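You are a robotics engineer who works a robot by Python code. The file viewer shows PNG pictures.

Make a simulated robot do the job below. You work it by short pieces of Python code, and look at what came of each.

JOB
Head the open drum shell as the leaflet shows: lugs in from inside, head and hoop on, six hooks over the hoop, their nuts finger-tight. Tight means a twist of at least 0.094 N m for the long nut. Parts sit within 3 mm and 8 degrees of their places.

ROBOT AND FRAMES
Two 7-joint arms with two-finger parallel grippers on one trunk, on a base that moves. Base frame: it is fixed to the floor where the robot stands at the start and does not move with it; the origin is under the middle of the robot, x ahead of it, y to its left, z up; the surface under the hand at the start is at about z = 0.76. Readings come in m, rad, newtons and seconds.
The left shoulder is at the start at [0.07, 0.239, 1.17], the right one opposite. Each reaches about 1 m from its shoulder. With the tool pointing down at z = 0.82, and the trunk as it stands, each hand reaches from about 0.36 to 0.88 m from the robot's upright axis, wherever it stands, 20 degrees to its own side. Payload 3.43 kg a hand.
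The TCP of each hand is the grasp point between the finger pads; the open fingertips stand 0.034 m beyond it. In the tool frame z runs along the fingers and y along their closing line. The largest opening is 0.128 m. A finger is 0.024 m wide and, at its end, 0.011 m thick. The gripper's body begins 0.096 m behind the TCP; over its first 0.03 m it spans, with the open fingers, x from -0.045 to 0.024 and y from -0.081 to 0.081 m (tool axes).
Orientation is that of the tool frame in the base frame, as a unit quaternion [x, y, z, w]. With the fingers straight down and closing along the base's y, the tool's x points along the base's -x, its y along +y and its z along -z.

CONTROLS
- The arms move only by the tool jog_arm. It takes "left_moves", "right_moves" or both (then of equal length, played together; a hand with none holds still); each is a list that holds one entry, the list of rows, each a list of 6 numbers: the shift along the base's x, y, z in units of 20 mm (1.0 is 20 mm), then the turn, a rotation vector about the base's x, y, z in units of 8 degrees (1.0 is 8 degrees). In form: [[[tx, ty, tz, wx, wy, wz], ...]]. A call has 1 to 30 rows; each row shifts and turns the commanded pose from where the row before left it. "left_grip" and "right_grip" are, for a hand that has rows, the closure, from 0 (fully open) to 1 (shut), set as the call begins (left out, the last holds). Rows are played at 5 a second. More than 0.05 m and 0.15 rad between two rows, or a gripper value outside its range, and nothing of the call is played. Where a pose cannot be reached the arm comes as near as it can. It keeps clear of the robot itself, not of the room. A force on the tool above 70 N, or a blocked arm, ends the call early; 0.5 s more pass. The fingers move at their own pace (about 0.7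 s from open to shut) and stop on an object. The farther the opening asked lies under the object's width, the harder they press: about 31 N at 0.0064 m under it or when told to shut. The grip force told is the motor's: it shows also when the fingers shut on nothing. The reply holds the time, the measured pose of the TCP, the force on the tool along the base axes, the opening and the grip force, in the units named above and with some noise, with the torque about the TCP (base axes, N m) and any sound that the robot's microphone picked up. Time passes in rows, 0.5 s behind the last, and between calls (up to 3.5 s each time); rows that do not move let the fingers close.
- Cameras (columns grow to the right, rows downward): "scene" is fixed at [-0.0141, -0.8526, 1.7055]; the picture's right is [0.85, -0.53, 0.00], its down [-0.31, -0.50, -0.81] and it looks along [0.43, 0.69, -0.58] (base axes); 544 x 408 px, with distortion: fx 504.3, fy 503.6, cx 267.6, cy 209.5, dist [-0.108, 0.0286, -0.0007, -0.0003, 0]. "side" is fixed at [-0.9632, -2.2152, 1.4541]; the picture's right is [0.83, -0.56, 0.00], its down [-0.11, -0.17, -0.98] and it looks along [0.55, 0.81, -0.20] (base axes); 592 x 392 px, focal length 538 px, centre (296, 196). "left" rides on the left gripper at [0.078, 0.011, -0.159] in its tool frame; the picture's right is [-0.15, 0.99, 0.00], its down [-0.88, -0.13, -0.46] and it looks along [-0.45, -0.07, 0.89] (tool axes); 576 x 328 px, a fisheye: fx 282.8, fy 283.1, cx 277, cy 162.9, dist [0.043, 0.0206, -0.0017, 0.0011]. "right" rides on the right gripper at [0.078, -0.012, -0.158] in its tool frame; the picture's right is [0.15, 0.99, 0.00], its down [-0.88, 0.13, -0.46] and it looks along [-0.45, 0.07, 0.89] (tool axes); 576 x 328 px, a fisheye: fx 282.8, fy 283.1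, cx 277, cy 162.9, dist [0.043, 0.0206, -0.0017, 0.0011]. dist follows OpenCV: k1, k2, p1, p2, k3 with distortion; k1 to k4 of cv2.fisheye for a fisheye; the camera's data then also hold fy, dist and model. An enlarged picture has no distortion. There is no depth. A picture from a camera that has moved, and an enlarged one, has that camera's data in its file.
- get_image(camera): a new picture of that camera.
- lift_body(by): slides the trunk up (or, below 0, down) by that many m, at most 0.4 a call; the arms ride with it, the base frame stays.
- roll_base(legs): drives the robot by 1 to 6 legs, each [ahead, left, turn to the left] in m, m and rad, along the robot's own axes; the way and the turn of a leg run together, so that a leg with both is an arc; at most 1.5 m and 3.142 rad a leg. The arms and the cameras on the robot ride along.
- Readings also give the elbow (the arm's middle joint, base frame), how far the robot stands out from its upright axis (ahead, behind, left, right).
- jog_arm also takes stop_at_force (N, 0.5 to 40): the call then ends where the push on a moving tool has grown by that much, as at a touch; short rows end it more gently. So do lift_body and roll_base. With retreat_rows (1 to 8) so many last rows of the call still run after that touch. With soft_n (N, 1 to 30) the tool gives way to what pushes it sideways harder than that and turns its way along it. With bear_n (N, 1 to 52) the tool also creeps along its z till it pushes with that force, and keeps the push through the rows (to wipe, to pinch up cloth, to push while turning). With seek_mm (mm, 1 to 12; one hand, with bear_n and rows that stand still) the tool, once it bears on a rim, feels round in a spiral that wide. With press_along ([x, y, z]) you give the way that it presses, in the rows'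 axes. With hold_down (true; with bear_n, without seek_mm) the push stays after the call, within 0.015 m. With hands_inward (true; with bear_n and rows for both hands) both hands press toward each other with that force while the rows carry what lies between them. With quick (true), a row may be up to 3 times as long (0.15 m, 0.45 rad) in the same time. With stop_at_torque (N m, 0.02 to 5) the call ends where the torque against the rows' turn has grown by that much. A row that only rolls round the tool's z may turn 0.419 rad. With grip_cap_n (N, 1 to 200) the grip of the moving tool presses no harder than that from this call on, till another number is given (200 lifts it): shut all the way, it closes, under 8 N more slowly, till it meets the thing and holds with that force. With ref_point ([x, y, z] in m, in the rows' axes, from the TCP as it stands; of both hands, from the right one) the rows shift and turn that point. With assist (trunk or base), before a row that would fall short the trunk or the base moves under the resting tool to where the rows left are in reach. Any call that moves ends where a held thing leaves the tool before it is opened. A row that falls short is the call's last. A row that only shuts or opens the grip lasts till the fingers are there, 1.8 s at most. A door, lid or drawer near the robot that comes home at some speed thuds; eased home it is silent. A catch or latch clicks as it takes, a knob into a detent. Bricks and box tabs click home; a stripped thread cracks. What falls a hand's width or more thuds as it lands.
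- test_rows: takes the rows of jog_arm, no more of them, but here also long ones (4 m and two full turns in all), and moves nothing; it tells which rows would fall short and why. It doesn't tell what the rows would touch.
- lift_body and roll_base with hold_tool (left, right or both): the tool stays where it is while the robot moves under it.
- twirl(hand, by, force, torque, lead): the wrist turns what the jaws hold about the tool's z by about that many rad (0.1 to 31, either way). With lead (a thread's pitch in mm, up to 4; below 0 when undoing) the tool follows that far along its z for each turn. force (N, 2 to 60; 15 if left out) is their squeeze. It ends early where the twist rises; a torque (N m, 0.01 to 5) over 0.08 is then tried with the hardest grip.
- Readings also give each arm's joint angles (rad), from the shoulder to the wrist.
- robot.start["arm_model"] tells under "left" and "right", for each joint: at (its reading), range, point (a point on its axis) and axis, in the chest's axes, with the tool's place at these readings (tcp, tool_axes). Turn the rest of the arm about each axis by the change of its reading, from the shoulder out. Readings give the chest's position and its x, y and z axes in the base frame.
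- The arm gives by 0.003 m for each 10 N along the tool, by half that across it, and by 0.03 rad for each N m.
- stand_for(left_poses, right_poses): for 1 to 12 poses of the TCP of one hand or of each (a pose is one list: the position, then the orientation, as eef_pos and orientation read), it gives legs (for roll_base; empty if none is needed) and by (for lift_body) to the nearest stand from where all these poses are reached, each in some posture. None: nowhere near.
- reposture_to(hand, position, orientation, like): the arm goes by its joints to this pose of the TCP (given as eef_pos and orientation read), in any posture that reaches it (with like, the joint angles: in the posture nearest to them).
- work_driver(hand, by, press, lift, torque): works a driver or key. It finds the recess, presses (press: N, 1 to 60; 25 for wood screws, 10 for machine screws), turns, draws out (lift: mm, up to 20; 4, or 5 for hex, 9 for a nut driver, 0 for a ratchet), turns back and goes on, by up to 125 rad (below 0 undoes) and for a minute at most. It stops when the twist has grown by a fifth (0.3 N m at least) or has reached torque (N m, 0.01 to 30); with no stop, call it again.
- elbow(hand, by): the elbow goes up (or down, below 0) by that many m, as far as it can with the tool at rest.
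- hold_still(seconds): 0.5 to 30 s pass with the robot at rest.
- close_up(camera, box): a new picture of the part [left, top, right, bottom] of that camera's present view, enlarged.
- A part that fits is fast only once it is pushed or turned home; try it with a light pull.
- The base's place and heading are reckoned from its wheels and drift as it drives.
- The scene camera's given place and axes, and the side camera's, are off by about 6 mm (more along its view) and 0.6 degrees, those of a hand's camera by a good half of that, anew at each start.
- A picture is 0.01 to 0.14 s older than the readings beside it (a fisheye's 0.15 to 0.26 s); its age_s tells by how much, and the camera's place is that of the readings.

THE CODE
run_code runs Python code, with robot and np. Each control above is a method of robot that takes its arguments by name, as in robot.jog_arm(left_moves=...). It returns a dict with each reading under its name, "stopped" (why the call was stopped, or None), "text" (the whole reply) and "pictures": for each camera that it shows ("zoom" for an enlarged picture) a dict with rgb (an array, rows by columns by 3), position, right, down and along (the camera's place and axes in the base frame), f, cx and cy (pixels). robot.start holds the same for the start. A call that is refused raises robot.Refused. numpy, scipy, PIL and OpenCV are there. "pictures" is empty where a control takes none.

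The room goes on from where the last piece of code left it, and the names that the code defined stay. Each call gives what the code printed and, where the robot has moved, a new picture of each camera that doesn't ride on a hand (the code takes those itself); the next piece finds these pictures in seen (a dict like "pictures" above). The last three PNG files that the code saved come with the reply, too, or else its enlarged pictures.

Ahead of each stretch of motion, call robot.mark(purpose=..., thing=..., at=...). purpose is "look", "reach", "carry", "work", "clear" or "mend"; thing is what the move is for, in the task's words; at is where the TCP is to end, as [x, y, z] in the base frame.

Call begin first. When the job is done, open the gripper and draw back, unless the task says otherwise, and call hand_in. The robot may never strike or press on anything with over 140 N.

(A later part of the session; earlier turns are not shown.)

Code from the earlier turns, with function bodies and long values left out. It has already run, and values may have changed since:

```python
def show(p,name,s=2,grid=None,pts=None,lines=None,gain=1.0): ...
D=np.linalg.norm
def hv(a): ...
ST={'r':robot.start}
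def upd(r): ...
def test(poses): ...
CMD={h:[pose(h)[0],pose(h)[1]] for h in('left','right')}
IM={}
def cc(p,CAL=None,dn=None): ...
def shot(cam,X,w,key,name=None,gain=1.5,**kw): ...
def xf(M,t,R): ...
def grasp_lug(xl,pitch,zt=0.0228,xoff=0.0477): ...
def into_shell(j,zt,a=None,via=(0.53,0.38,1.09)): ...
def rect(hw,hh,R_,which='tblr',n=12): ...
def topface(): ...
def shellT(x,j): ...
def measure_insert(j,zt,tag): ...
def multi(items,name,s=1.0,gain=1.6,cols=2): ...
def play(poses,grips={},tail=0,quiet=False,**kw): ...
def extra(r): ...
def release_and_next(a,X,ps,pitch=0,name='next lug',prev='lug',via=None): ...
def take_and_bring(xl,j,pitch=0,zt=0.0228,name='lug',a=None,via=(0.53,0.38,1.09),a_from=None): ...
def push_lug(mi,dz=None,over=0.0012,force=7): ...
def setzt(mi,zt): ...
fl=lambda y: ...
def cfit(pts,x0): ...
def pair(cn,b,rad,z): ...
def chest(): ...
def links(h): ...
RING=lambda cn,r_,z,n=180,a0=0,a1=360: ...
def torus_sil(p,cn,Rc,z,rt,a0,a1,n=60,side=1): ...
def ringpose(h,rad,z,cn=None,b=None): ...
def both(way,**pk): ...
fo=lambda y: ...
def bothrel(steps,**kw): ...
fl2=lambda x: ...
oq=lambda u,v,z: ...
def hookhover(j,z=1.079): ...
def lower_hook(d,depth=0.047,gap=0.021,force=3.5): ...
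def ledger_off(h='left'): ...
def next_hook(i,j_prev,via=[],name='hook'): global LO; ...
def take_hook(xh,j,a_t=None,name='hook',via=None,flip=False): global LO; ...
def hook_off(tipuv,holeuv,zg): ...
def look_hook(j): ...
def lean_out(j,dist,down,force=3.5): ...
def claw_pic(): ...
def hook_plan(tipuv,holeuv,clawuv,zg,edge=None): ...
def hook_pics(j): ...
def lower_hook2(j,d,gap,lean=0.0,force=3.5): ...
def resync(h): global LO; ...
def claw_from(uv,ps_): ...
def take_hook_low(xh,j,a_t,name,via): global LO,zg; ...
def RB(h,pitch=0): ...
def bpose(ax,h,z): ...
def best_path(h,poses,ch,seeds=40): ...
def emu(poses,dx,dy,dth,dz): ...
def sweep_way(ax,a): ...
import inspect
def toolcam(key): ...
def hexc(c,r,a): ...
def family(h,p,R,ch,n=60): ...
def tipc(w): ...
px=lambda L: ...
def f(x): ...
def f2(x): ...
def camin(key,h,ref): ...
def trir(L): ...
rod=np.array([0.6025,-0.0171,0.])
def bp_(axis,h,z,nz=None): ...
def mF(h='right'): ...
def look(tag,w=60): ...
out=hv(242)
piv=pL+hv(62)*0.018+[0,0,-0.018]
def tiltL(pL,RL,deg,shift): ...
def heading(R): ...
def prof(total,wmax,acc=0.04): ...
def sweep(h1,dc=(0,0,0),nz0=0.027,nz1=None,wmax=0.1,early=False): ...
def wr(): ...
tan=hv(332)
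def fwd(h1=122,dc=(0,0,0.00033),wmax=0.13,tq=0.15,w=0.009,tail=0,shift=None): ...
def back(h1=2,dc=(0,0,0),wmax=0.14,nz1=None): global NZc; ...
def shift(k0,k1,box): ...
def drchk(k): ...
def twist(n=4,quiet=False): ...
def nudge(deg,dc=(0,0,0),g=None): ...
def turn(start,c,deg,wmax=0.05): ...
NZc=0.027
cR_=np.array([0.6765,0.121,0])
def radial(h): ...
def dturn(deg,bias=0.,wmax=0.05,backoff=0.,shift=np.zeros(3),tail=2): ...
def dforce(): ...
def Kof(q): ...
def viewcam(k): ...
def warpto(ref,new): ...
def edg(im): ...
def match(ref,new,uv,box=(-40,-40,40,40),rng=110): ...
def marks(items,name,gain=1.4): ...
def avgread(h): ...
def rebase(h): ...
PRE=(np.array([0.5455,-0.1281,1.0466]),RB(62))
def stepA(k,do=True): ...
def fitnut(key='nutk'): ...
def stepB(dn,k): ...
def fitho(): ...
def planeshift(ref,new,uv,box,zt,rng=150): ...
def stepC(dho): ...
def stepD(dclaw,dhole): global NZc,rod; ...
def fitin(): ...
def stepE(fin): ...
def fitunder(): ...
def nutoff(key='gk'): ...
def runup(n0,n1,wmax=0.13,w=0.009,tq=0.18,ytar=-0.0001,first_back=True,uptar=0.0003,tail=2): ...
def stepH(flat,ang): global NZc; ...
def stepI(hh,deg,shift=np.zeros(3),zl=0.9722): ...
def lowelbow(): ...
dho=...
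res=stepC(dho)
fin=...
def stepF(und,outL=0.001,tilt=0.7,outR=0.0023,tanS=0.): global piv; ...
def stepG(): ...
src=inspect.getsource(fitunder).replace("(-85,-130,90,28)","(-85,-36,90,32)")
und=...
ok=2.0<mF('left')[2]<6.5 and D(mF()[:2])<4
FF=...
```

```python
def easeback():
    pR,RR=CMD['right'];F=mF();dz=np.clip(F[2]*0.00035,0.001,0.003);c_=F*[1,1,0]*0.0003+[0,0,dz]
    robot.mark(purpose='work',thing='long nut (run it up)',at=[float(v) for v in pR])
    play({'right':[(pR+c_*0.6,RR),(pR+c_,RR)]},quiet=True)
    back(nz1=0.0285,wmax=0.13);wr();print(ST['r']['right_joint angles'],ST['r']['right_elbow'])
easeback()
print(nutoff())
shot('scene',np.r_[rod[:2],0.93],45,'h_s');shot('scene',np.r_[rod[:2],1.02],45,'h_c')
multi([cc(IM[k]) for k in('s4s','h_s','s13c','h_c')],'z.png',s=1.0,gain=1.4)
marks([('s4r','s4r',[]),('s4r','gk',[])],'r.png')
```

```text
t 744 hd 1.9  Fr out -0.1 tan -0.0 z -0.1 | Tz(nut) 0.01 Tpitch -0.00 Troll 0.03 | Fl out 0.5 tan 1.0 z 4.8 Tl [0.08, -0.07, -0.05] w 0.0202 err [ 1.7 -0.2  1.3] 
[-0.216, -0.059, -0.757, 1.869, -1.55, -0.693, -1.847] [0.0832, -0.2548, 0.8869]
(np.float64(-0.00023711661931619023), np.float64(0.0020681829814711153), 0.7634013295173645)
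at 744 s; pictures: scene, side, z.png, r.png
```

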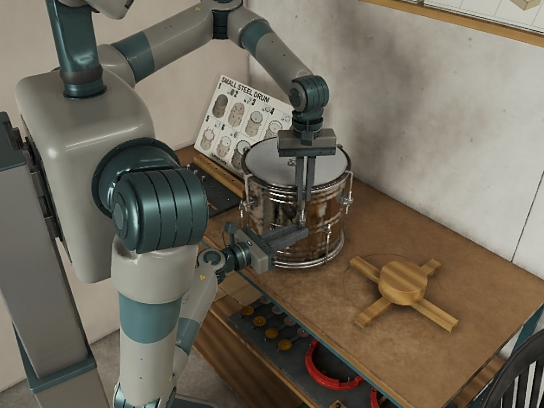

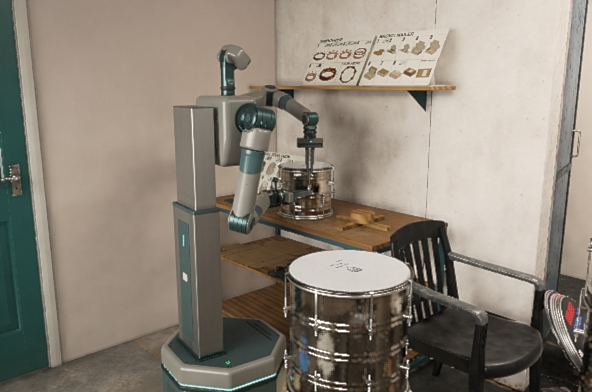

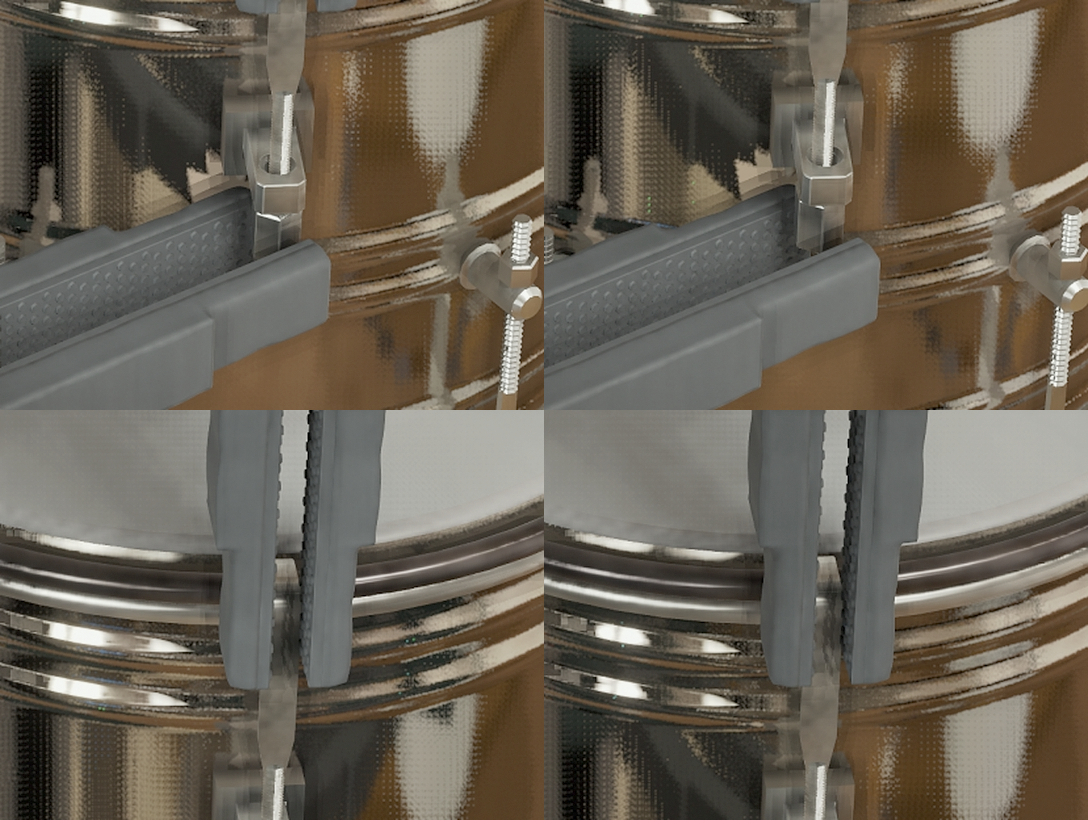

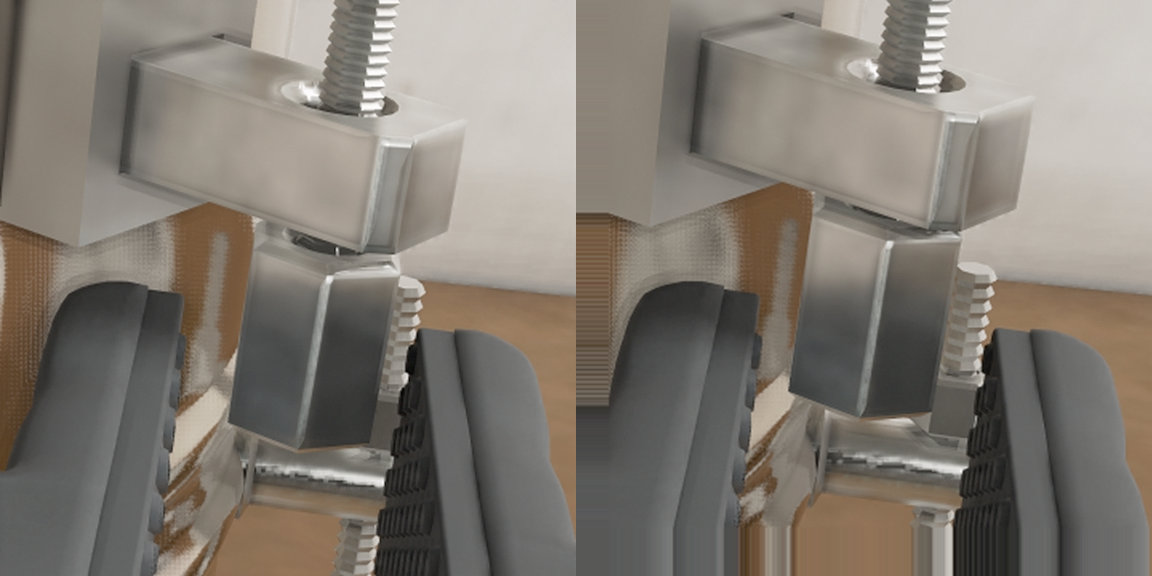

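```python
play({'left':[(CMD['left'][0]-out*0.0005+[0,0,0.0004],CMD['left'][1])]},quiet=True)
okk=runup(2,8,wmax=0.14,first_back=False);print(okk,ST['r']['right_joint angles'])
shot('right',np.r_[rod[:2],0.927],60,'g1');multi([cc(IM[k]) for k in('gk','g1')],'r.png',s=1,gain=1.4)
```

```text
#2 y -0.1 up 2.1 s 0.77 J1 -0.21 t 750 hd 122.1  Fr out 0.7 tan -1.7 z 0.1 | Tz(nut) 0.01 Tpitch 0.10 Troll -0.02 | Fl out -1.3 tan 1.8 z 3.4 Tl [0.02, -0.27, 0.0] w 0.0122 err [ 0.7 -0.8 -0.8] 
#3 y 0.5 up 0.9 s 0.82 J1 -0.26 t 760 hd 122.0  Fr out -0.1 tan -1.8 z 1.5 | Tz(nut) -0.03 Tpitch -0.06 Troll -0.05 | Fl out -1.6 tan 2.3 z 0.7 Tl [0.0, -0.31, 0.02] w 0.0126 err [ 0.7  0.8 -1. ] 
#4 y 0.5 up 1.3 s 0.83 J1 -0.18 t 770 hd 121.9  Fr out -0.2 tan -0.8 z 1.2 | Tz(nut) 0.00 Tpitch -0.07 Troll 0.02 | Fl out -0.9 tan 1.2 z 0.1 Tl [0.11, -0.28, 0.0] w 0.0123 err [ 1.4  0.1 -2.1] 
#5 y -0.2 up 0.9 s 0.80 J1 -0.21 t 780 hd 121.9  Fr out -0.5 tan -0.8 z 1.6 | Tz(nut) 0.00 Tpitch -0.01 Troll -0.01 | Fl out -0.9 tan 1.5 z 0.1 Tl [0.1, -0.18, -0.01] w 0.0125 err [ 1.5  0.8 -1.3] 
#6 y 0.5 up 0.2 s 0.81 J1 -0.24 t 789 hd 121.9  Fr out -1.3 tan -1.2 z 1.8 | Tz(nut) -0.00 Tpitch -0.10 Troll -0.03 | Fl out -1.6 tan 0.9 z -1.0 Tl [0.01, -0.2, 0.0] w 0.0126 err [ 1.4 -0.2 -0.2] 
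#7 y 0.4 up 0.9 s 0.76 J1 -0.18 t 799 hd 121.8  Fr out -0.3 tan -0.2 z 1.0 | Tz(nut) 0.02 Tpitch -0.01 Troll -0.02 | Fl out -1.4 tan 0.5 z -1.6 Tl [0.13, -0.17, -0.01] w 0.0126 err [ 0.9 -0.2 -1.2] 
#8 y -0.2 up 0.9 s 0.72 J1 -0.20 t 810 hd 121.9  Fr out 0.4 tan -0.9 z 0.2 | Tz(nut) 0.02 Tpitch -0.10 Troll 0.01 | Fl out -1.5 tan 0.7 z -1.4 Tl [0.14, -0.21, 0.02] w 0.0128 err [ 2.  -0.7 -2. ] 
True [0.824, 0.328, -1.178, 0.993, -0.639, 1.508, -1.868]
at 810 s; pictures: scene, side, r.png
```

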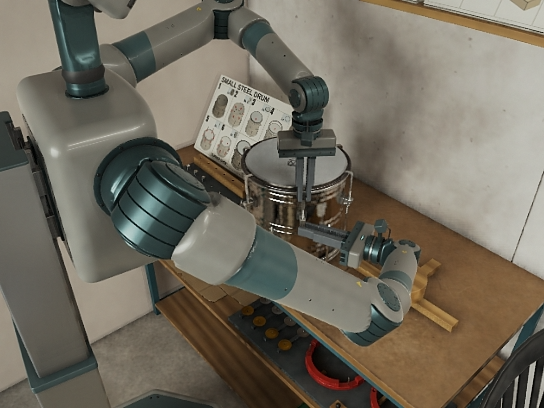

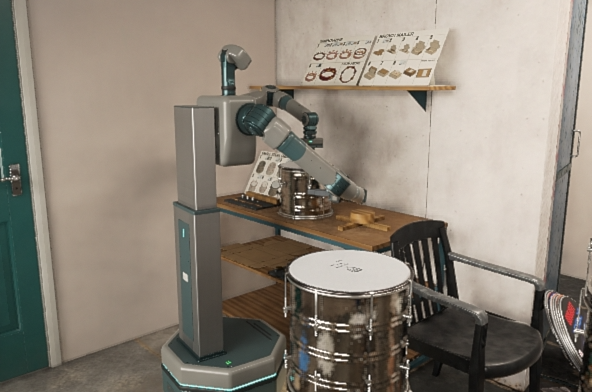

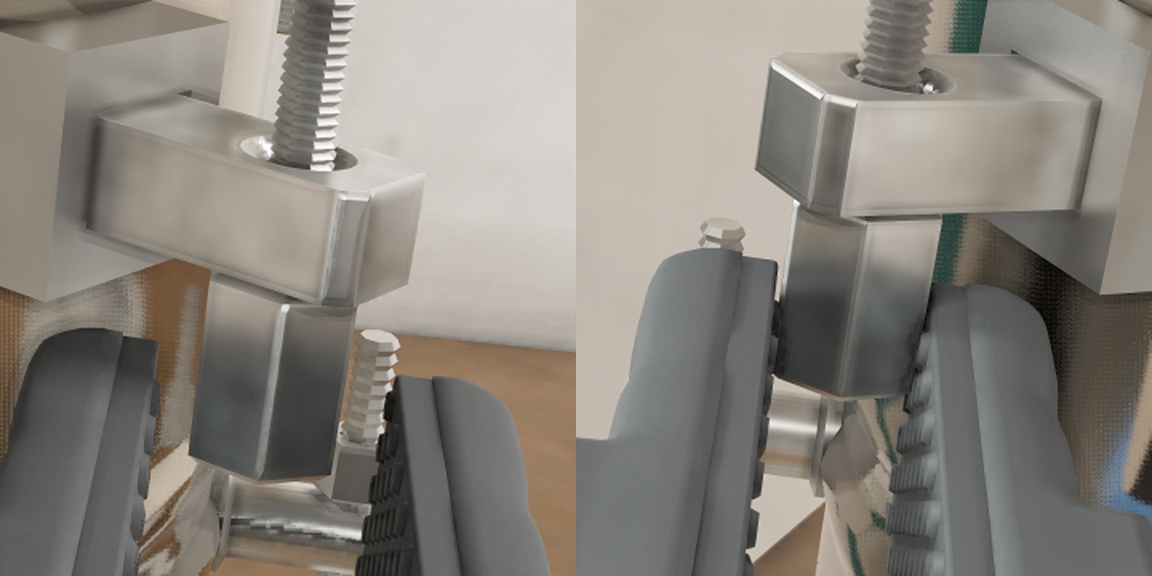

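```python
def finish(n):
    robot.mark(purpose='work',thing='long nut %d (tighten)'%n,at=[float(v) for v in CMD['right'][0]])
    okk=runup(15,15,wmax=0.12,w=0.0,tq=0.2,uptar=0.0008,tail=0)
    if okk: okk=runup(16,16,wmax=0.075,w=0.0,tq=0.19,uptar=0.0008,tail=0)
    r=ST['r']
    if r['stopped'] and heading(CMD['right'][1])>95 and r['right_gripper_width']>0.0126:
        nudge(4.5);twist(2)
    shot('right',np.r_[rod[:2],0.927],60,'g2','r.png')
okk=runup(9,14,wmax=0.14)
if okk: finish(3)
else: shot('right',np.r_[rod[:2],0.927],60,'g2','r.png')
```

```text
#9 y 0.9 up 0.5 s 0.74 J1 -0.24 t 820 hd 122.0  Fr out -3.1 tan -0.4 z 0.4 | Tz(nut) -0.03 Tpitch -0.00 Troll 0.08 | Fl out -1.4 tan 1.1 z -1.1 Tl [0.01, -0.17, -0.03] w 0.0125 err [ 2.4  0.2 -2.5] 
#10 y -0.5 up 0.6 s 0.71 J1 -0.26 t 830 hd 121.7  Fr out -2.9 tan -1.3 z 1.5 | Tz(nut) -0.02 Tpitch -0.03 Troll 0.07 | Fl out -0.8 tan 2.1 z -1.4 Tl [0.0, -0.24, 0.04] w 0.0128 err [ 1.8  0.1 -2.3] 
#11 y 0.6 up 0.6 s 0.71 J1 -0.27 t 840 hd 121.9  Fr out -3.1 tan -0.6 z 0.2 | Tz(nut) -0.03 Tpitch -0.00 Troll 0.02 | Fl out -0.6 tan 1.7 z -1.0 Tl [-0.02, -0.21, 0.03] w 0.0125 err [ 2.6  0.  -3.2] 
#12 y -0.3 up 0.1 s 0.69 J1 -0.18 t 851 hd 122.1  Fr out -2.0 tan -3.0 z 1.1 | Tz(nut) 0.01 Tpitch -0.01 Troll -0.01 | Fl out -0.6 tan 2.5 z -1.6 Tl [0.03, -0.3, 0.0] w 0.0124 err [ 2.4 -0.3 -1.9] 
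#13 y 0.4 up 1.2 s 0.70 J1 -0.20 t 861 hd 122.0  Fr out -0.4 tan -0.4 z -0.6 | Tz(nut) -0.03 Tpitch 0.06 Troll -0.03 | Fl out -0.1 tan 1.4 z -1.0 Tl [0.09, -0.26, 0.02] w 0.0124 err [ 3.6 -0.2 -4.3] 
#14 y 0.3 up 0.1 s 0.68 J1 -0.22 t 871 hd 121.6  Fr out -0.9 tan -0.7 z 0.2 | Tz(nut) -0.05 Tpitch -0.08 Troll -0.01 | Fl out 0.5 tan 1.2 z -0.8 Tl [0.1, -0.23, 0.05] w 0.0124 err [ 3.6 -1.2 -3.3] 
#15 y 0.1 up 0.8 s 0.65 J1 -0.27 t 881 hd 121.7  Fr out -1.3 tan -1.7 z -0.4 | Tz(nut) -0.15 Tpitch -0.05 Troll -0.03 | Fl out 0.9 tan 0.9 z -1.8 Tl [-0.01, -0.16, 0.07] w 0.0122 err [ 3.3  0.  -3.5] 
#16 y -0.7 up 1.0 s 0.59 J1 -0.21 t 893 hd 98.8  Fr out 0.3 tan 1.1 z 0.9 | Tz(nut) -0.11 Tpitch 0.01 Troll -0.03 | Fl out 0.5 tan -1.0 z -1.4 Tl [0.0, -0.06, 0.02] w 0.0127 err [0. 0. 0.] stopped in row 24 (right hand): the torque grew by the amount asked; the commanded pose is now the measured one
hd 102.9 twist 0.216 (raw [-0.27 -0.23 -0.19]) F out 1.0 tan 1.5 z 0.1 | left Tz 0.183 F out 0.5 tan -1.3 z -0.4 w 0.0132
at 895 s; pictures: scene, side, r.png
```

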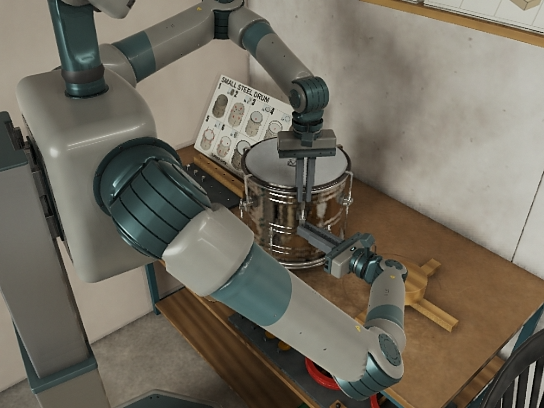

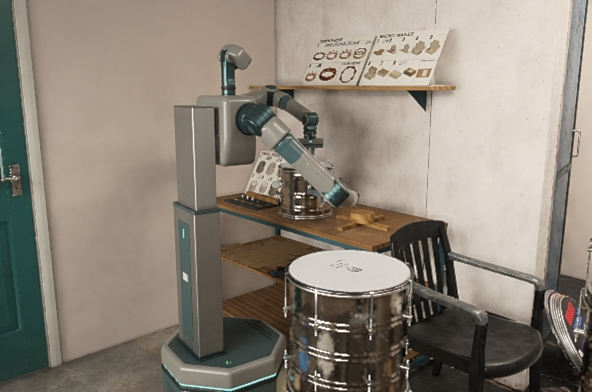

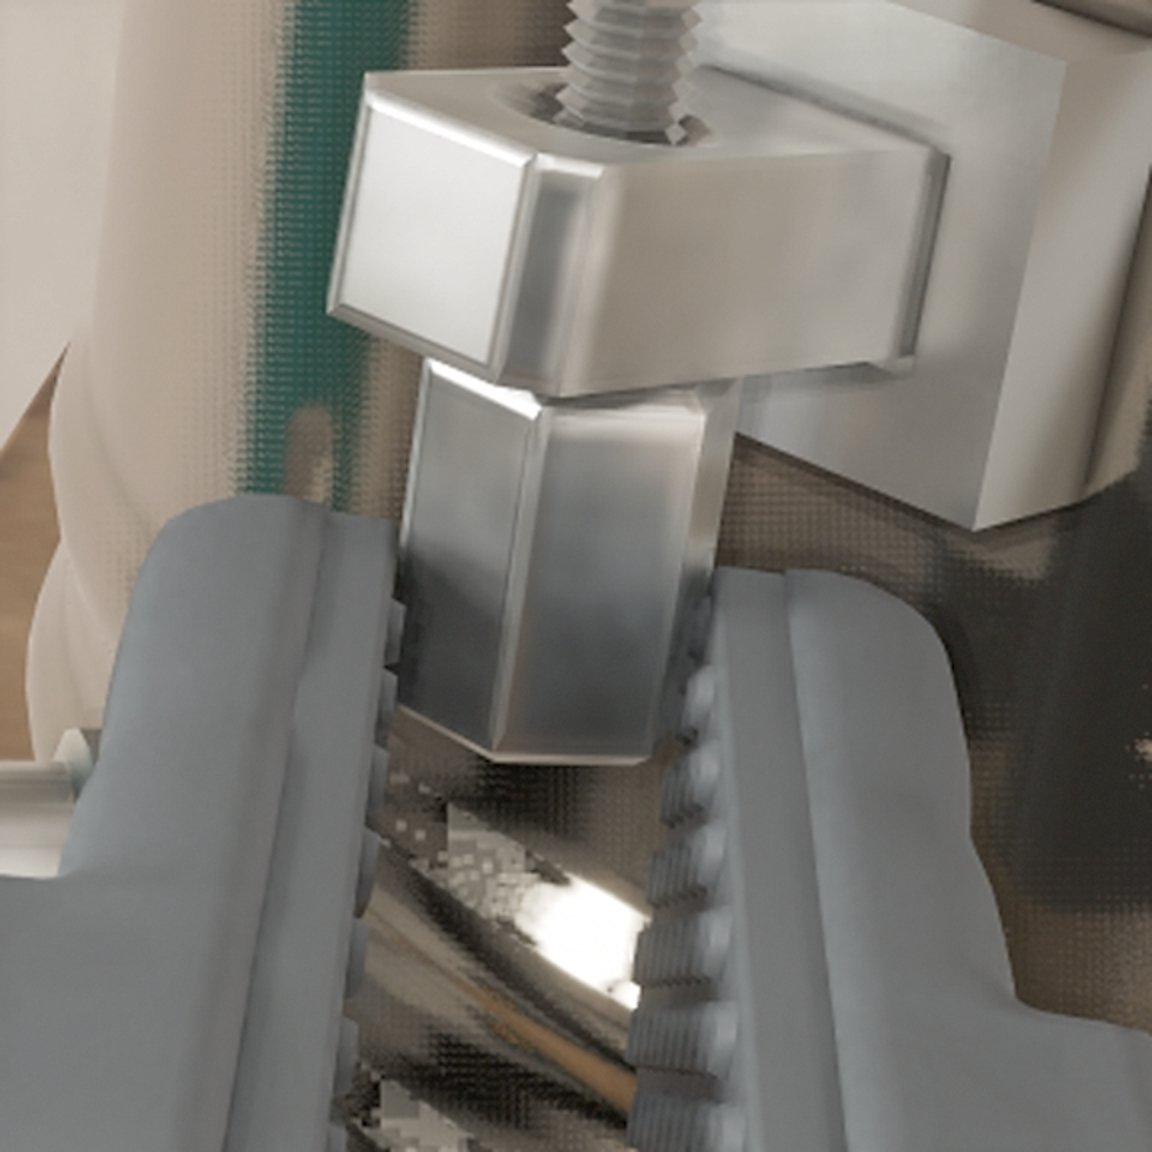

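```python
def testturn(flat):
    PR=sweep(flat,nz0=NZc,nz1=0.027,wmax=0.08);tr=turn(PR[-1],cR_,-62.5,0.15)
    pR,RR=tr[-1]
    return test({'right':[PR[-1]]+tr+[(pR-RR[:,2]*0.04,RR),(np.array([0.475,-0.03,0.99]),RB((heading(RR)+62)/2)),PRE]})
flat=87.0
if 'every row' in testturn(flat): hh=stepH(flat,62.3)
```

```text
test: every row is in reach
claw [-3.2718 -1.8349  0.    ] hoop [-3.0453  0.2209  0.    ] nut y 0.2 up 2.5 scores 0.62 0.94 0.76
at 900 s; pictures: scene, side, r.png
```

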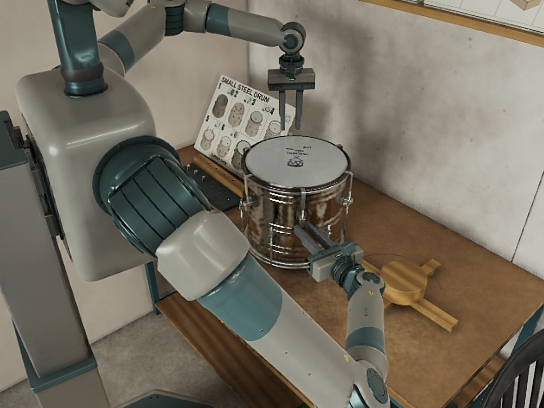

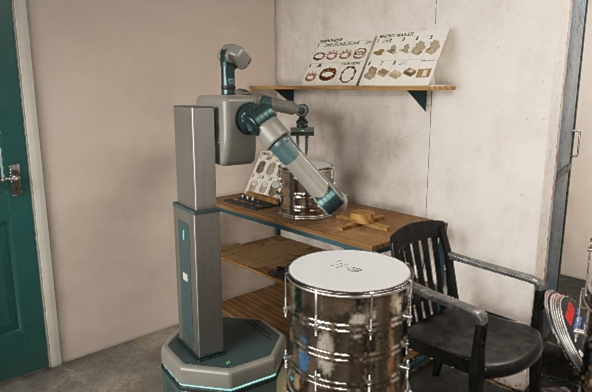

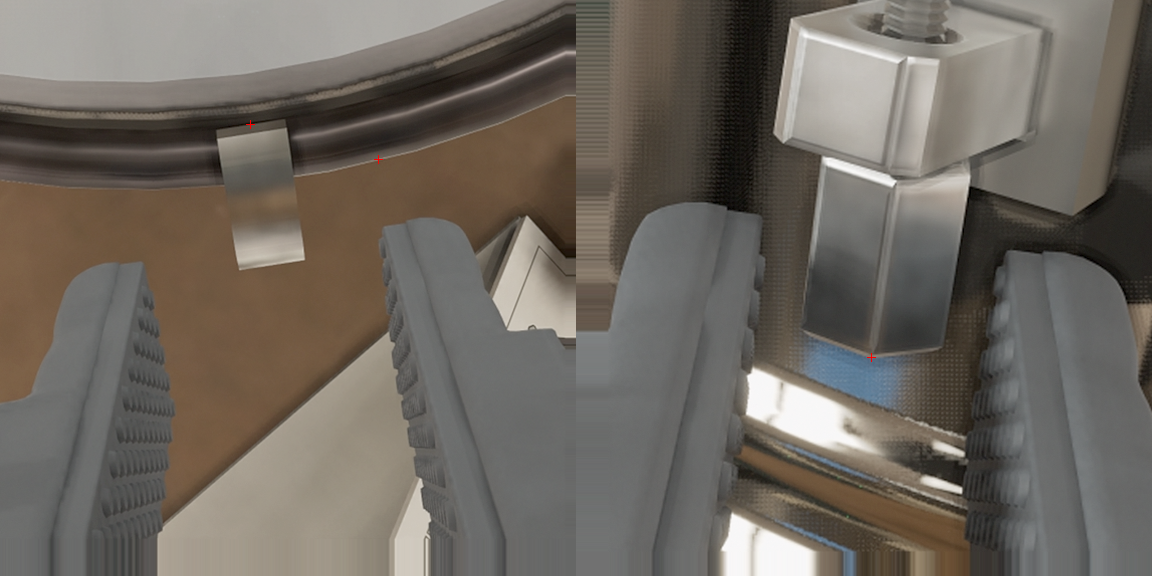

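```python
hh=(hh[0],hh[1]*0.0+np.array([-0.0037,0,0]),hh[2],hh[3],hh[4])
okI=stepI(hh,-61.9,shift=-hv(58)*0.001)
```

```text
l t 902.7 p [0.7514 0.2652 0.973 ] psi 62.9 F [0.94, -0.59, -0.3] T [-0.05, -0.03, 0.03] w 0.0136 31.0 err [0.1 0.3 0.8] [ 0.  -0.3  0.6] rows 1
r t 902.7 p [ 0.6    -0.0471  0.9173] psi -136.4 F [-0.93, 0.23, 0.1] T [0.0, 0.0, 0.04] w 0.0122 31.2 err [-1.2  2.1  0.4] [-0.1  0.1  0.3] rows 1
  >> stops so far: 1
left ang 1.9 F out -0.3 ccw 0.6 z 0.4 T [0.08, 0.0, -0.04] w 0.0135 
right ang 181.6 F out -2.1 ccw -0.1 z 0.2 T [-0.04, -0.04, -0.08] w 0.0122
at 908 s; pictures: scene, side, z.png
```

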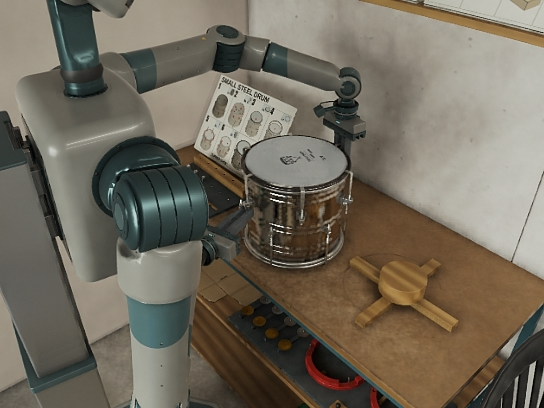

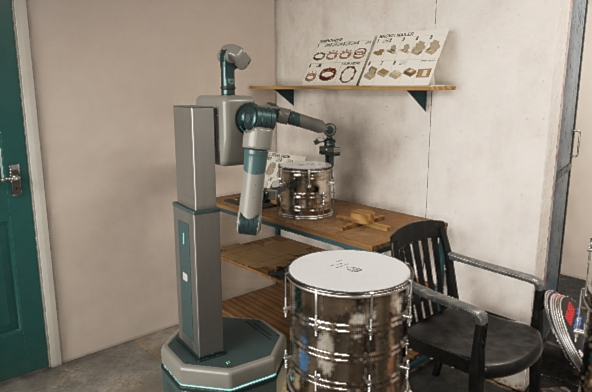

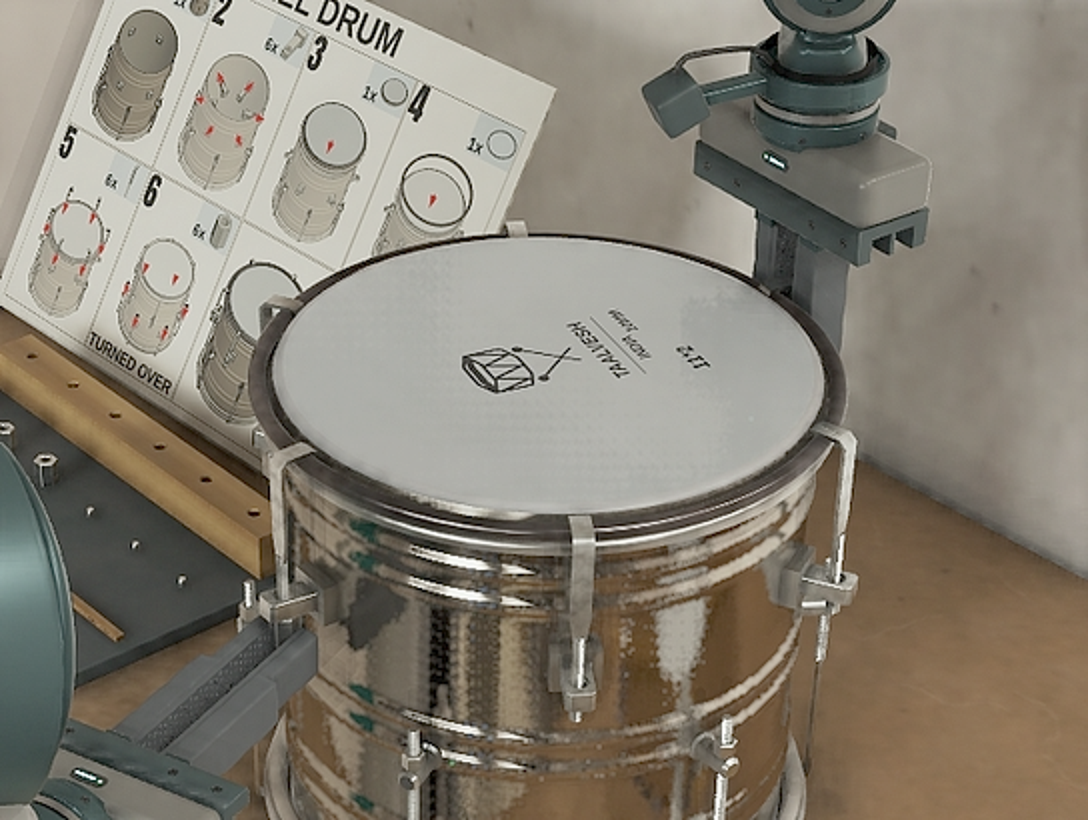

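```python
sc=np.array(cc(IM['drk'])['position']);print(sc)
for nm,a in(('L',152),('R',332)):
    shot('scene',cR_+hv(a)*0.145+[0,0,1.0],40,'side'+nm)
multi([cc(IM['sideL']),cc(IM['sideR'])],'z.png',s=1,gain=1.4)
```

```text
[-0.0115 -0.8499  1.7034]
at 908 s; pictures: z.png
```

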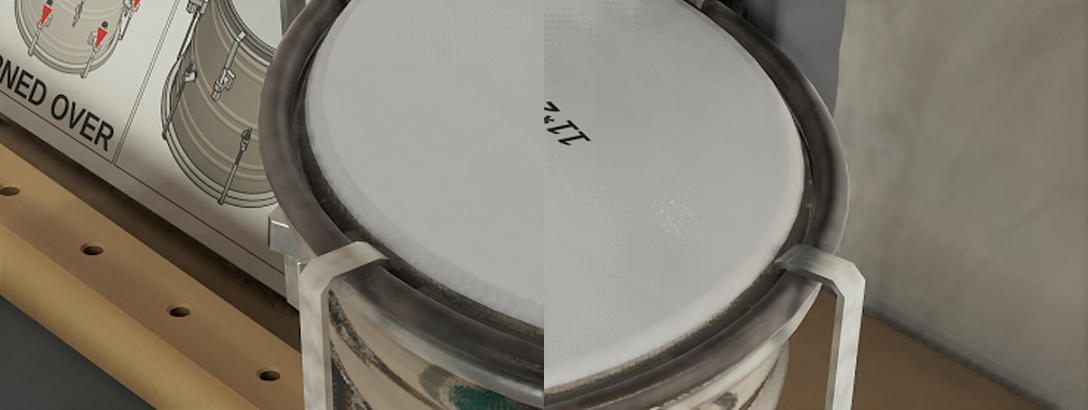

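```python
def lowelbow():
    ez=ST['r']['right_elbow'][2];print('J',ST['r']['right_joint angles'],ez)
    if ez>1.09:
        r=upd(robot.elbow(hand='right',by=float(1.075-ez)));print('elbow',r['right_joint angles'],r['right_elbow'],r['stopped'])
stepA(3)
dn,s=fitnut()
if s>0.75 and D(dn)<0.004:
    lowelbow();stepB(dn,3);dho,NT=fitho();print(dho*1e3,NT)
```

```text
test: every row is in reach
l t 914.5 p [0.5772 0.5313 0.8444] psi -22.0 F [0.2, -0.1, 0.8] T [0.0, -0.03, 0.02] w 0.0281 0.1 err [-1.  -0.7 -0.1] [-0.1 -0.1  1. ] rows 25
r t 914.5 p [ 0.5469 -0.1279  1.0475] psi -58.8 F [0.3, -0.8, 0.1] T [0.0, 0.0, -0.01] w 0.0262 0.1 err [1.4 0.2 0.9] [-0.1 -0.1  0.3] rows 25
  >> stops so far: 1
nut shift in tool [-0.5943  1.2725  0.    ] score 0.81
J [0.387, 0.953, -1.012, 2.283, -0.405, -0.049, -1.936] 1.0626
l t 916.4 p [0.5785 0.5352 0.8165] psi -22.0 F [0.1, 0.21, 0.39] T [0.01, 0.01, -0.03] w 0.0122 31.0 err [-0.8  2.3  0.5] [-0.2 -0.1  1. ] rows 1
  >> stops so far: 1
test: every row is in reach
[(np.float64(0.36), np.float64(1.096)), (np.float64(0.32), np.float64(1.104)), (np.float64(0.28), np.float64(1.105)), (np.float64(0.24), np.float64(1.104)), (np.float64(0.21), np.float64(1.104))]
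l t 922.4 p [ 0.5717 -0.0786  1.0941] psi 62.5 F [0.5, -0.2, -1.7] T [0.02, 0.03, -0.03] w 0.0124 31.4 err [-0.3  0.4  1.1] [0.1 0.2 0.5] rows 23
  >> stops so far: 1
scores [0.82, 0.87, 0.94, 0.68, 0.94, 0.93, 0.77]
nut top in right tool [20.7108 -1.7623 55.9849] ref [21.1746 -0.5332 56.5412] left tips x 13.3 ref 14.0 res 2.6 2.4
[-0.0856 -1.7291 29.0437] 0.020821745306542502
at 922 s; pictures: scene, side, l.png, r.png
```

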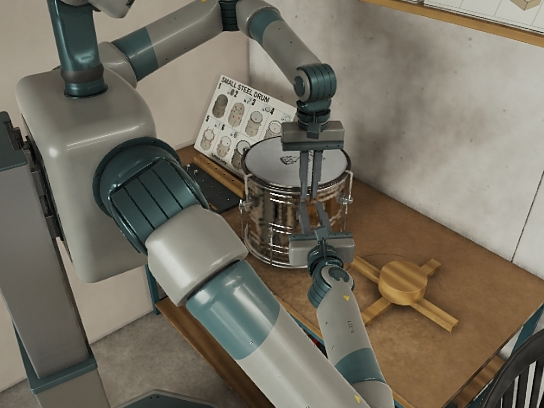

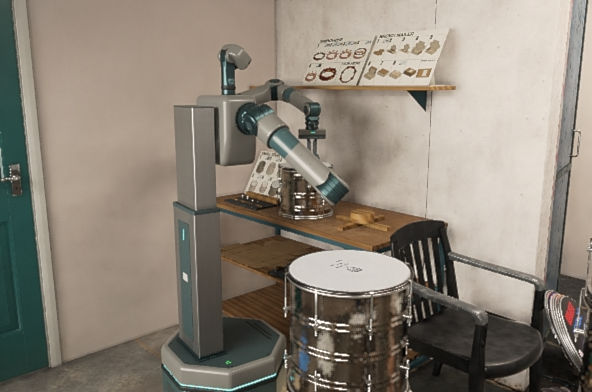

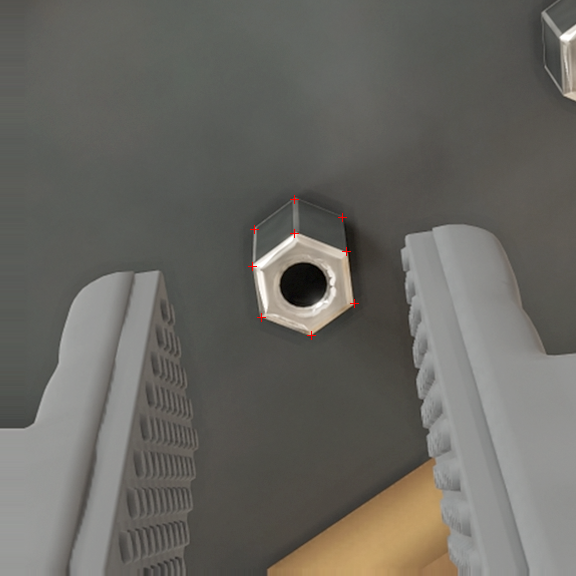

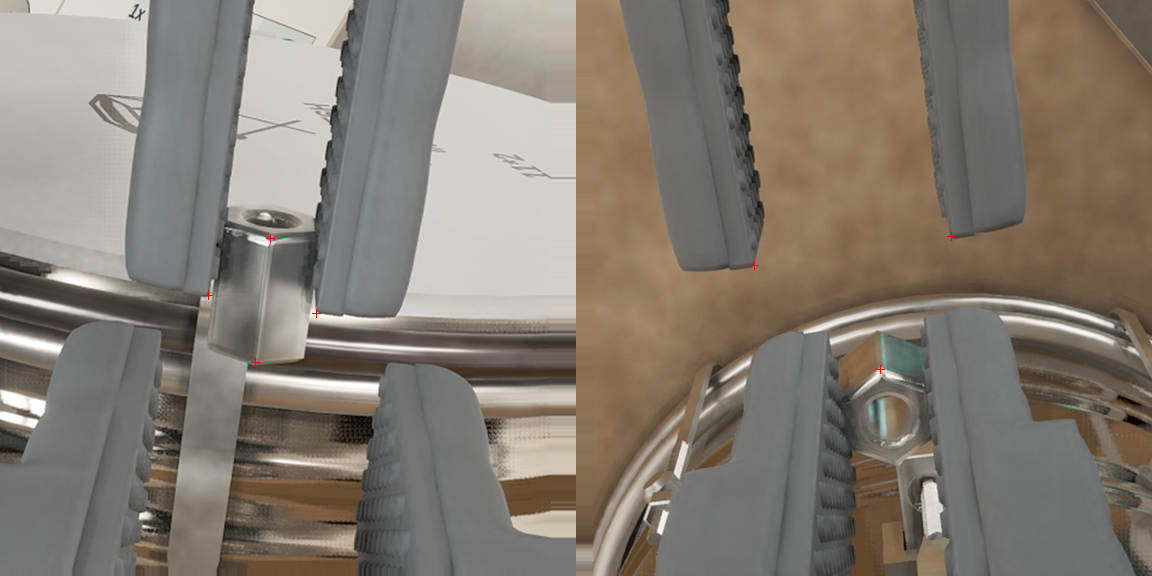

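```python
res=stepC(dho)
if res and res[2]>0.5 and D(res[0])<0.01 and D(res[1])<0.01:
    stepD(res[0],res[1]);fin=fitin();print(ST['r']['right_joint angles'],ST['r']['right_elbow'])
```

```text
r t 925.5 p [ 0.5604 -0.101   1.0484] psi -180.0 F [0.0, -0.34, -0.17] T [0.02, -0.06, -0.03] w 0.0122 30.9 err [2.8 0.6 1.9] [0.  0.  0.3] rows 1
  >> stops so far: 1
claw shift [-0.8058 -1.8409 -0.    ] 0.88 hole shift [-1.7452 -1.6869  0.    ] 0.77
test: every row is in reach
l t 929.9 p [ 0.5968 -0.0249  1.0717] psi 62.7 F [-0.4, -0.3, 0.2] T [0.02, 0.0, -0.02] w 0.026 0.0 err [-1.2  0.4 -0.3] [-0.1 -0.3  0.7] rows 11
r t 929.9 p [ 0.5543 -0.019   0.899 ] psi -133.9 F [0.7, 0.7, 0.0] T [-0.02, 0.04, 0.0] w 0.0122 31.1 err [ 1.6  1.1 -0.3] [-0.2  0.2  0.1] rows 11
  >> stops so far: 1
scores [0.84, 0.86, 0.88, 0.9, 0.81, 0.82, 0.9]
left cam lug shift [ 0.0114 -0.8105  1.6252] lug [ 1.4003 -1.1379  1.6252] nut [ 0.4912 -0.1524  0.    ] -> tip from nut [ 4.7826 -1.5166 21.3252] lug out vs first -0.9 rod in hole -0.3 claw [-1.9295  0.5625  0.    ]
[-0.278, -0.072, -0.73, 1.841, -1.672, -0.644, -1.747] [0.0567, -0.2472, 0.8993]
at 930 s; pictures: scene, side, a.png, r.png
```

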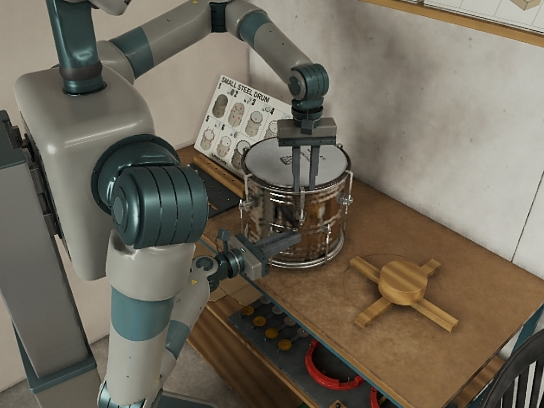

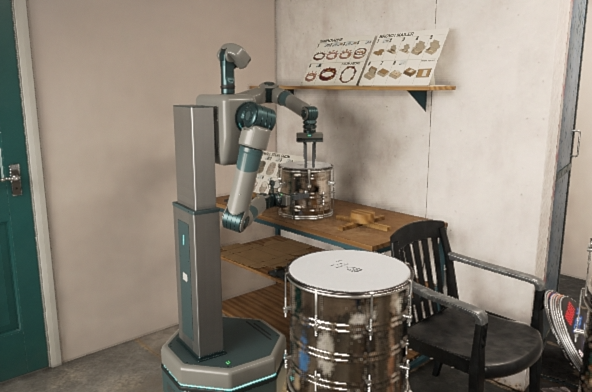

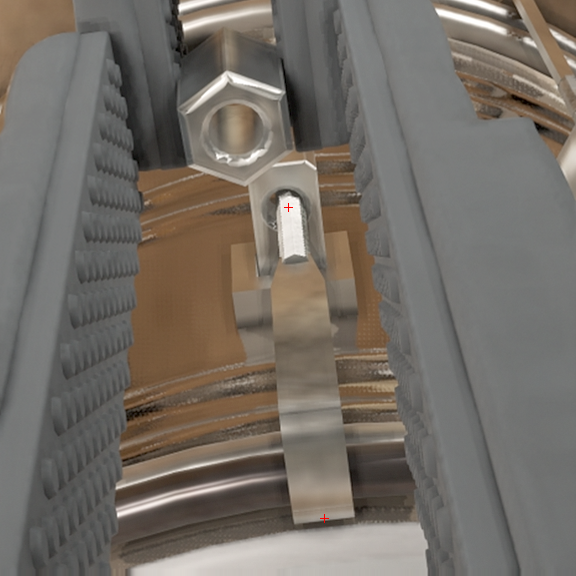

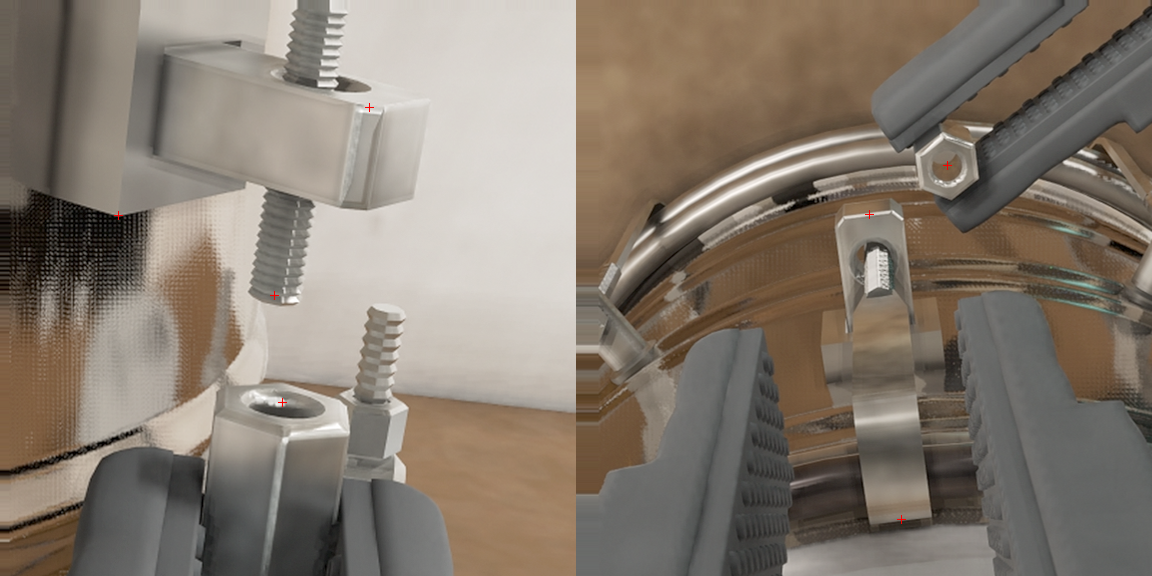

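```python
und=stepE(fin)
```

```text
l t 932.2 p [ 0.5968 -0.0235  1.0462] psi 62.7 F [-0.52, 0.01, 0.35] T [-0.04, -0.06, 0.0] w 0.0094 31.3 err [-1.   0.2  2.2] [-0.  -0.2  0.7] rows 1
  >> stops so far: 1
scores [0.71, 0.92, 0.93, 0.92] rod from nut: y -0.27 z -0.32 gap 2.11
at 932 s; pictures: scene, side, r.png
```

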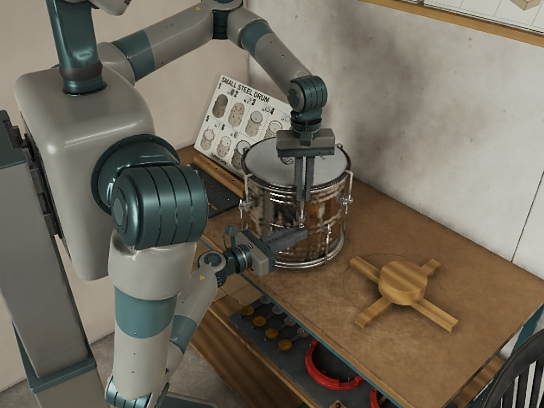

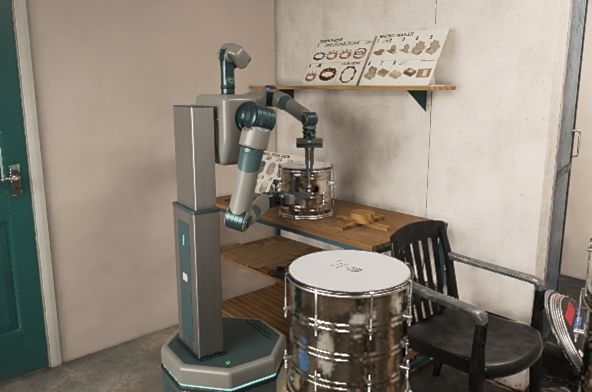

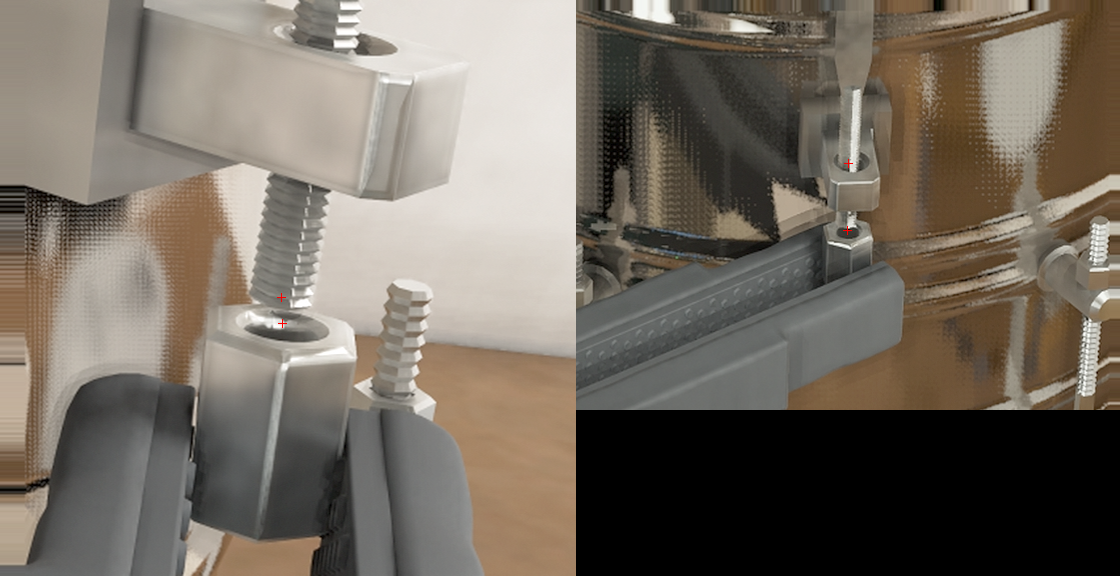

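```python
r=stepF(und,outL=0.0006,tilt=1.1,outR=0.0028,tanS=0.0005)
ok=2.0<mF('left')[2]<6.5 and D(mF()[:2])<4
if ok:
    FF=stepG()
if ok and FF: multi([cc(IM[k]) for k in('f1','f2','f3')],'r.png',s=0.667,gain=1.4,cols=3)
else: show(cc(IM['f1']),'r.png',s=1,gain=1.4)
```

```text
t 934 hd 2.3  Fr out -1.7 tan 1.3 z 0.4 | Tz(nut) -0.00 Tpitch 0.05 Troll 0.02 | Fl out -2.4 tan 1.0 z 2.4 Tl [-0.07, 0.05, 0.01] w 0.0122 err [ 1.   0.6 -0.5] 
test: every row is in reach
t 940 hd 122.5  Fr out 0.6 tan 0.3 z 0.2 | Tz(nut) 0.05 Tpitch -0.05 Troll 0.04 | Fl out -3.0 tan 0.8 z 2.5 Tl [0.15, -0.27, 0.04] w 0.0122 err [ 2.4 -0.8 -0.8] 
t 941 hd 122.4  Fr out 0.7 tan -1.4 z 3.3 | Tz(nut) -0.01 Tpitch -0.09 Troll 0.03 | Fl out -3.0 tan 1.2 z 1.4 Tl [0.17, -0.21, 0.03] w 0.0122 err [ 2.5 -0.   1.9] 
[0.834, 0.311, -1.211, 0.953, -0.614, 1.522, -1.901] 0.003
at 941 s; pictures: scene, side, r.png
```

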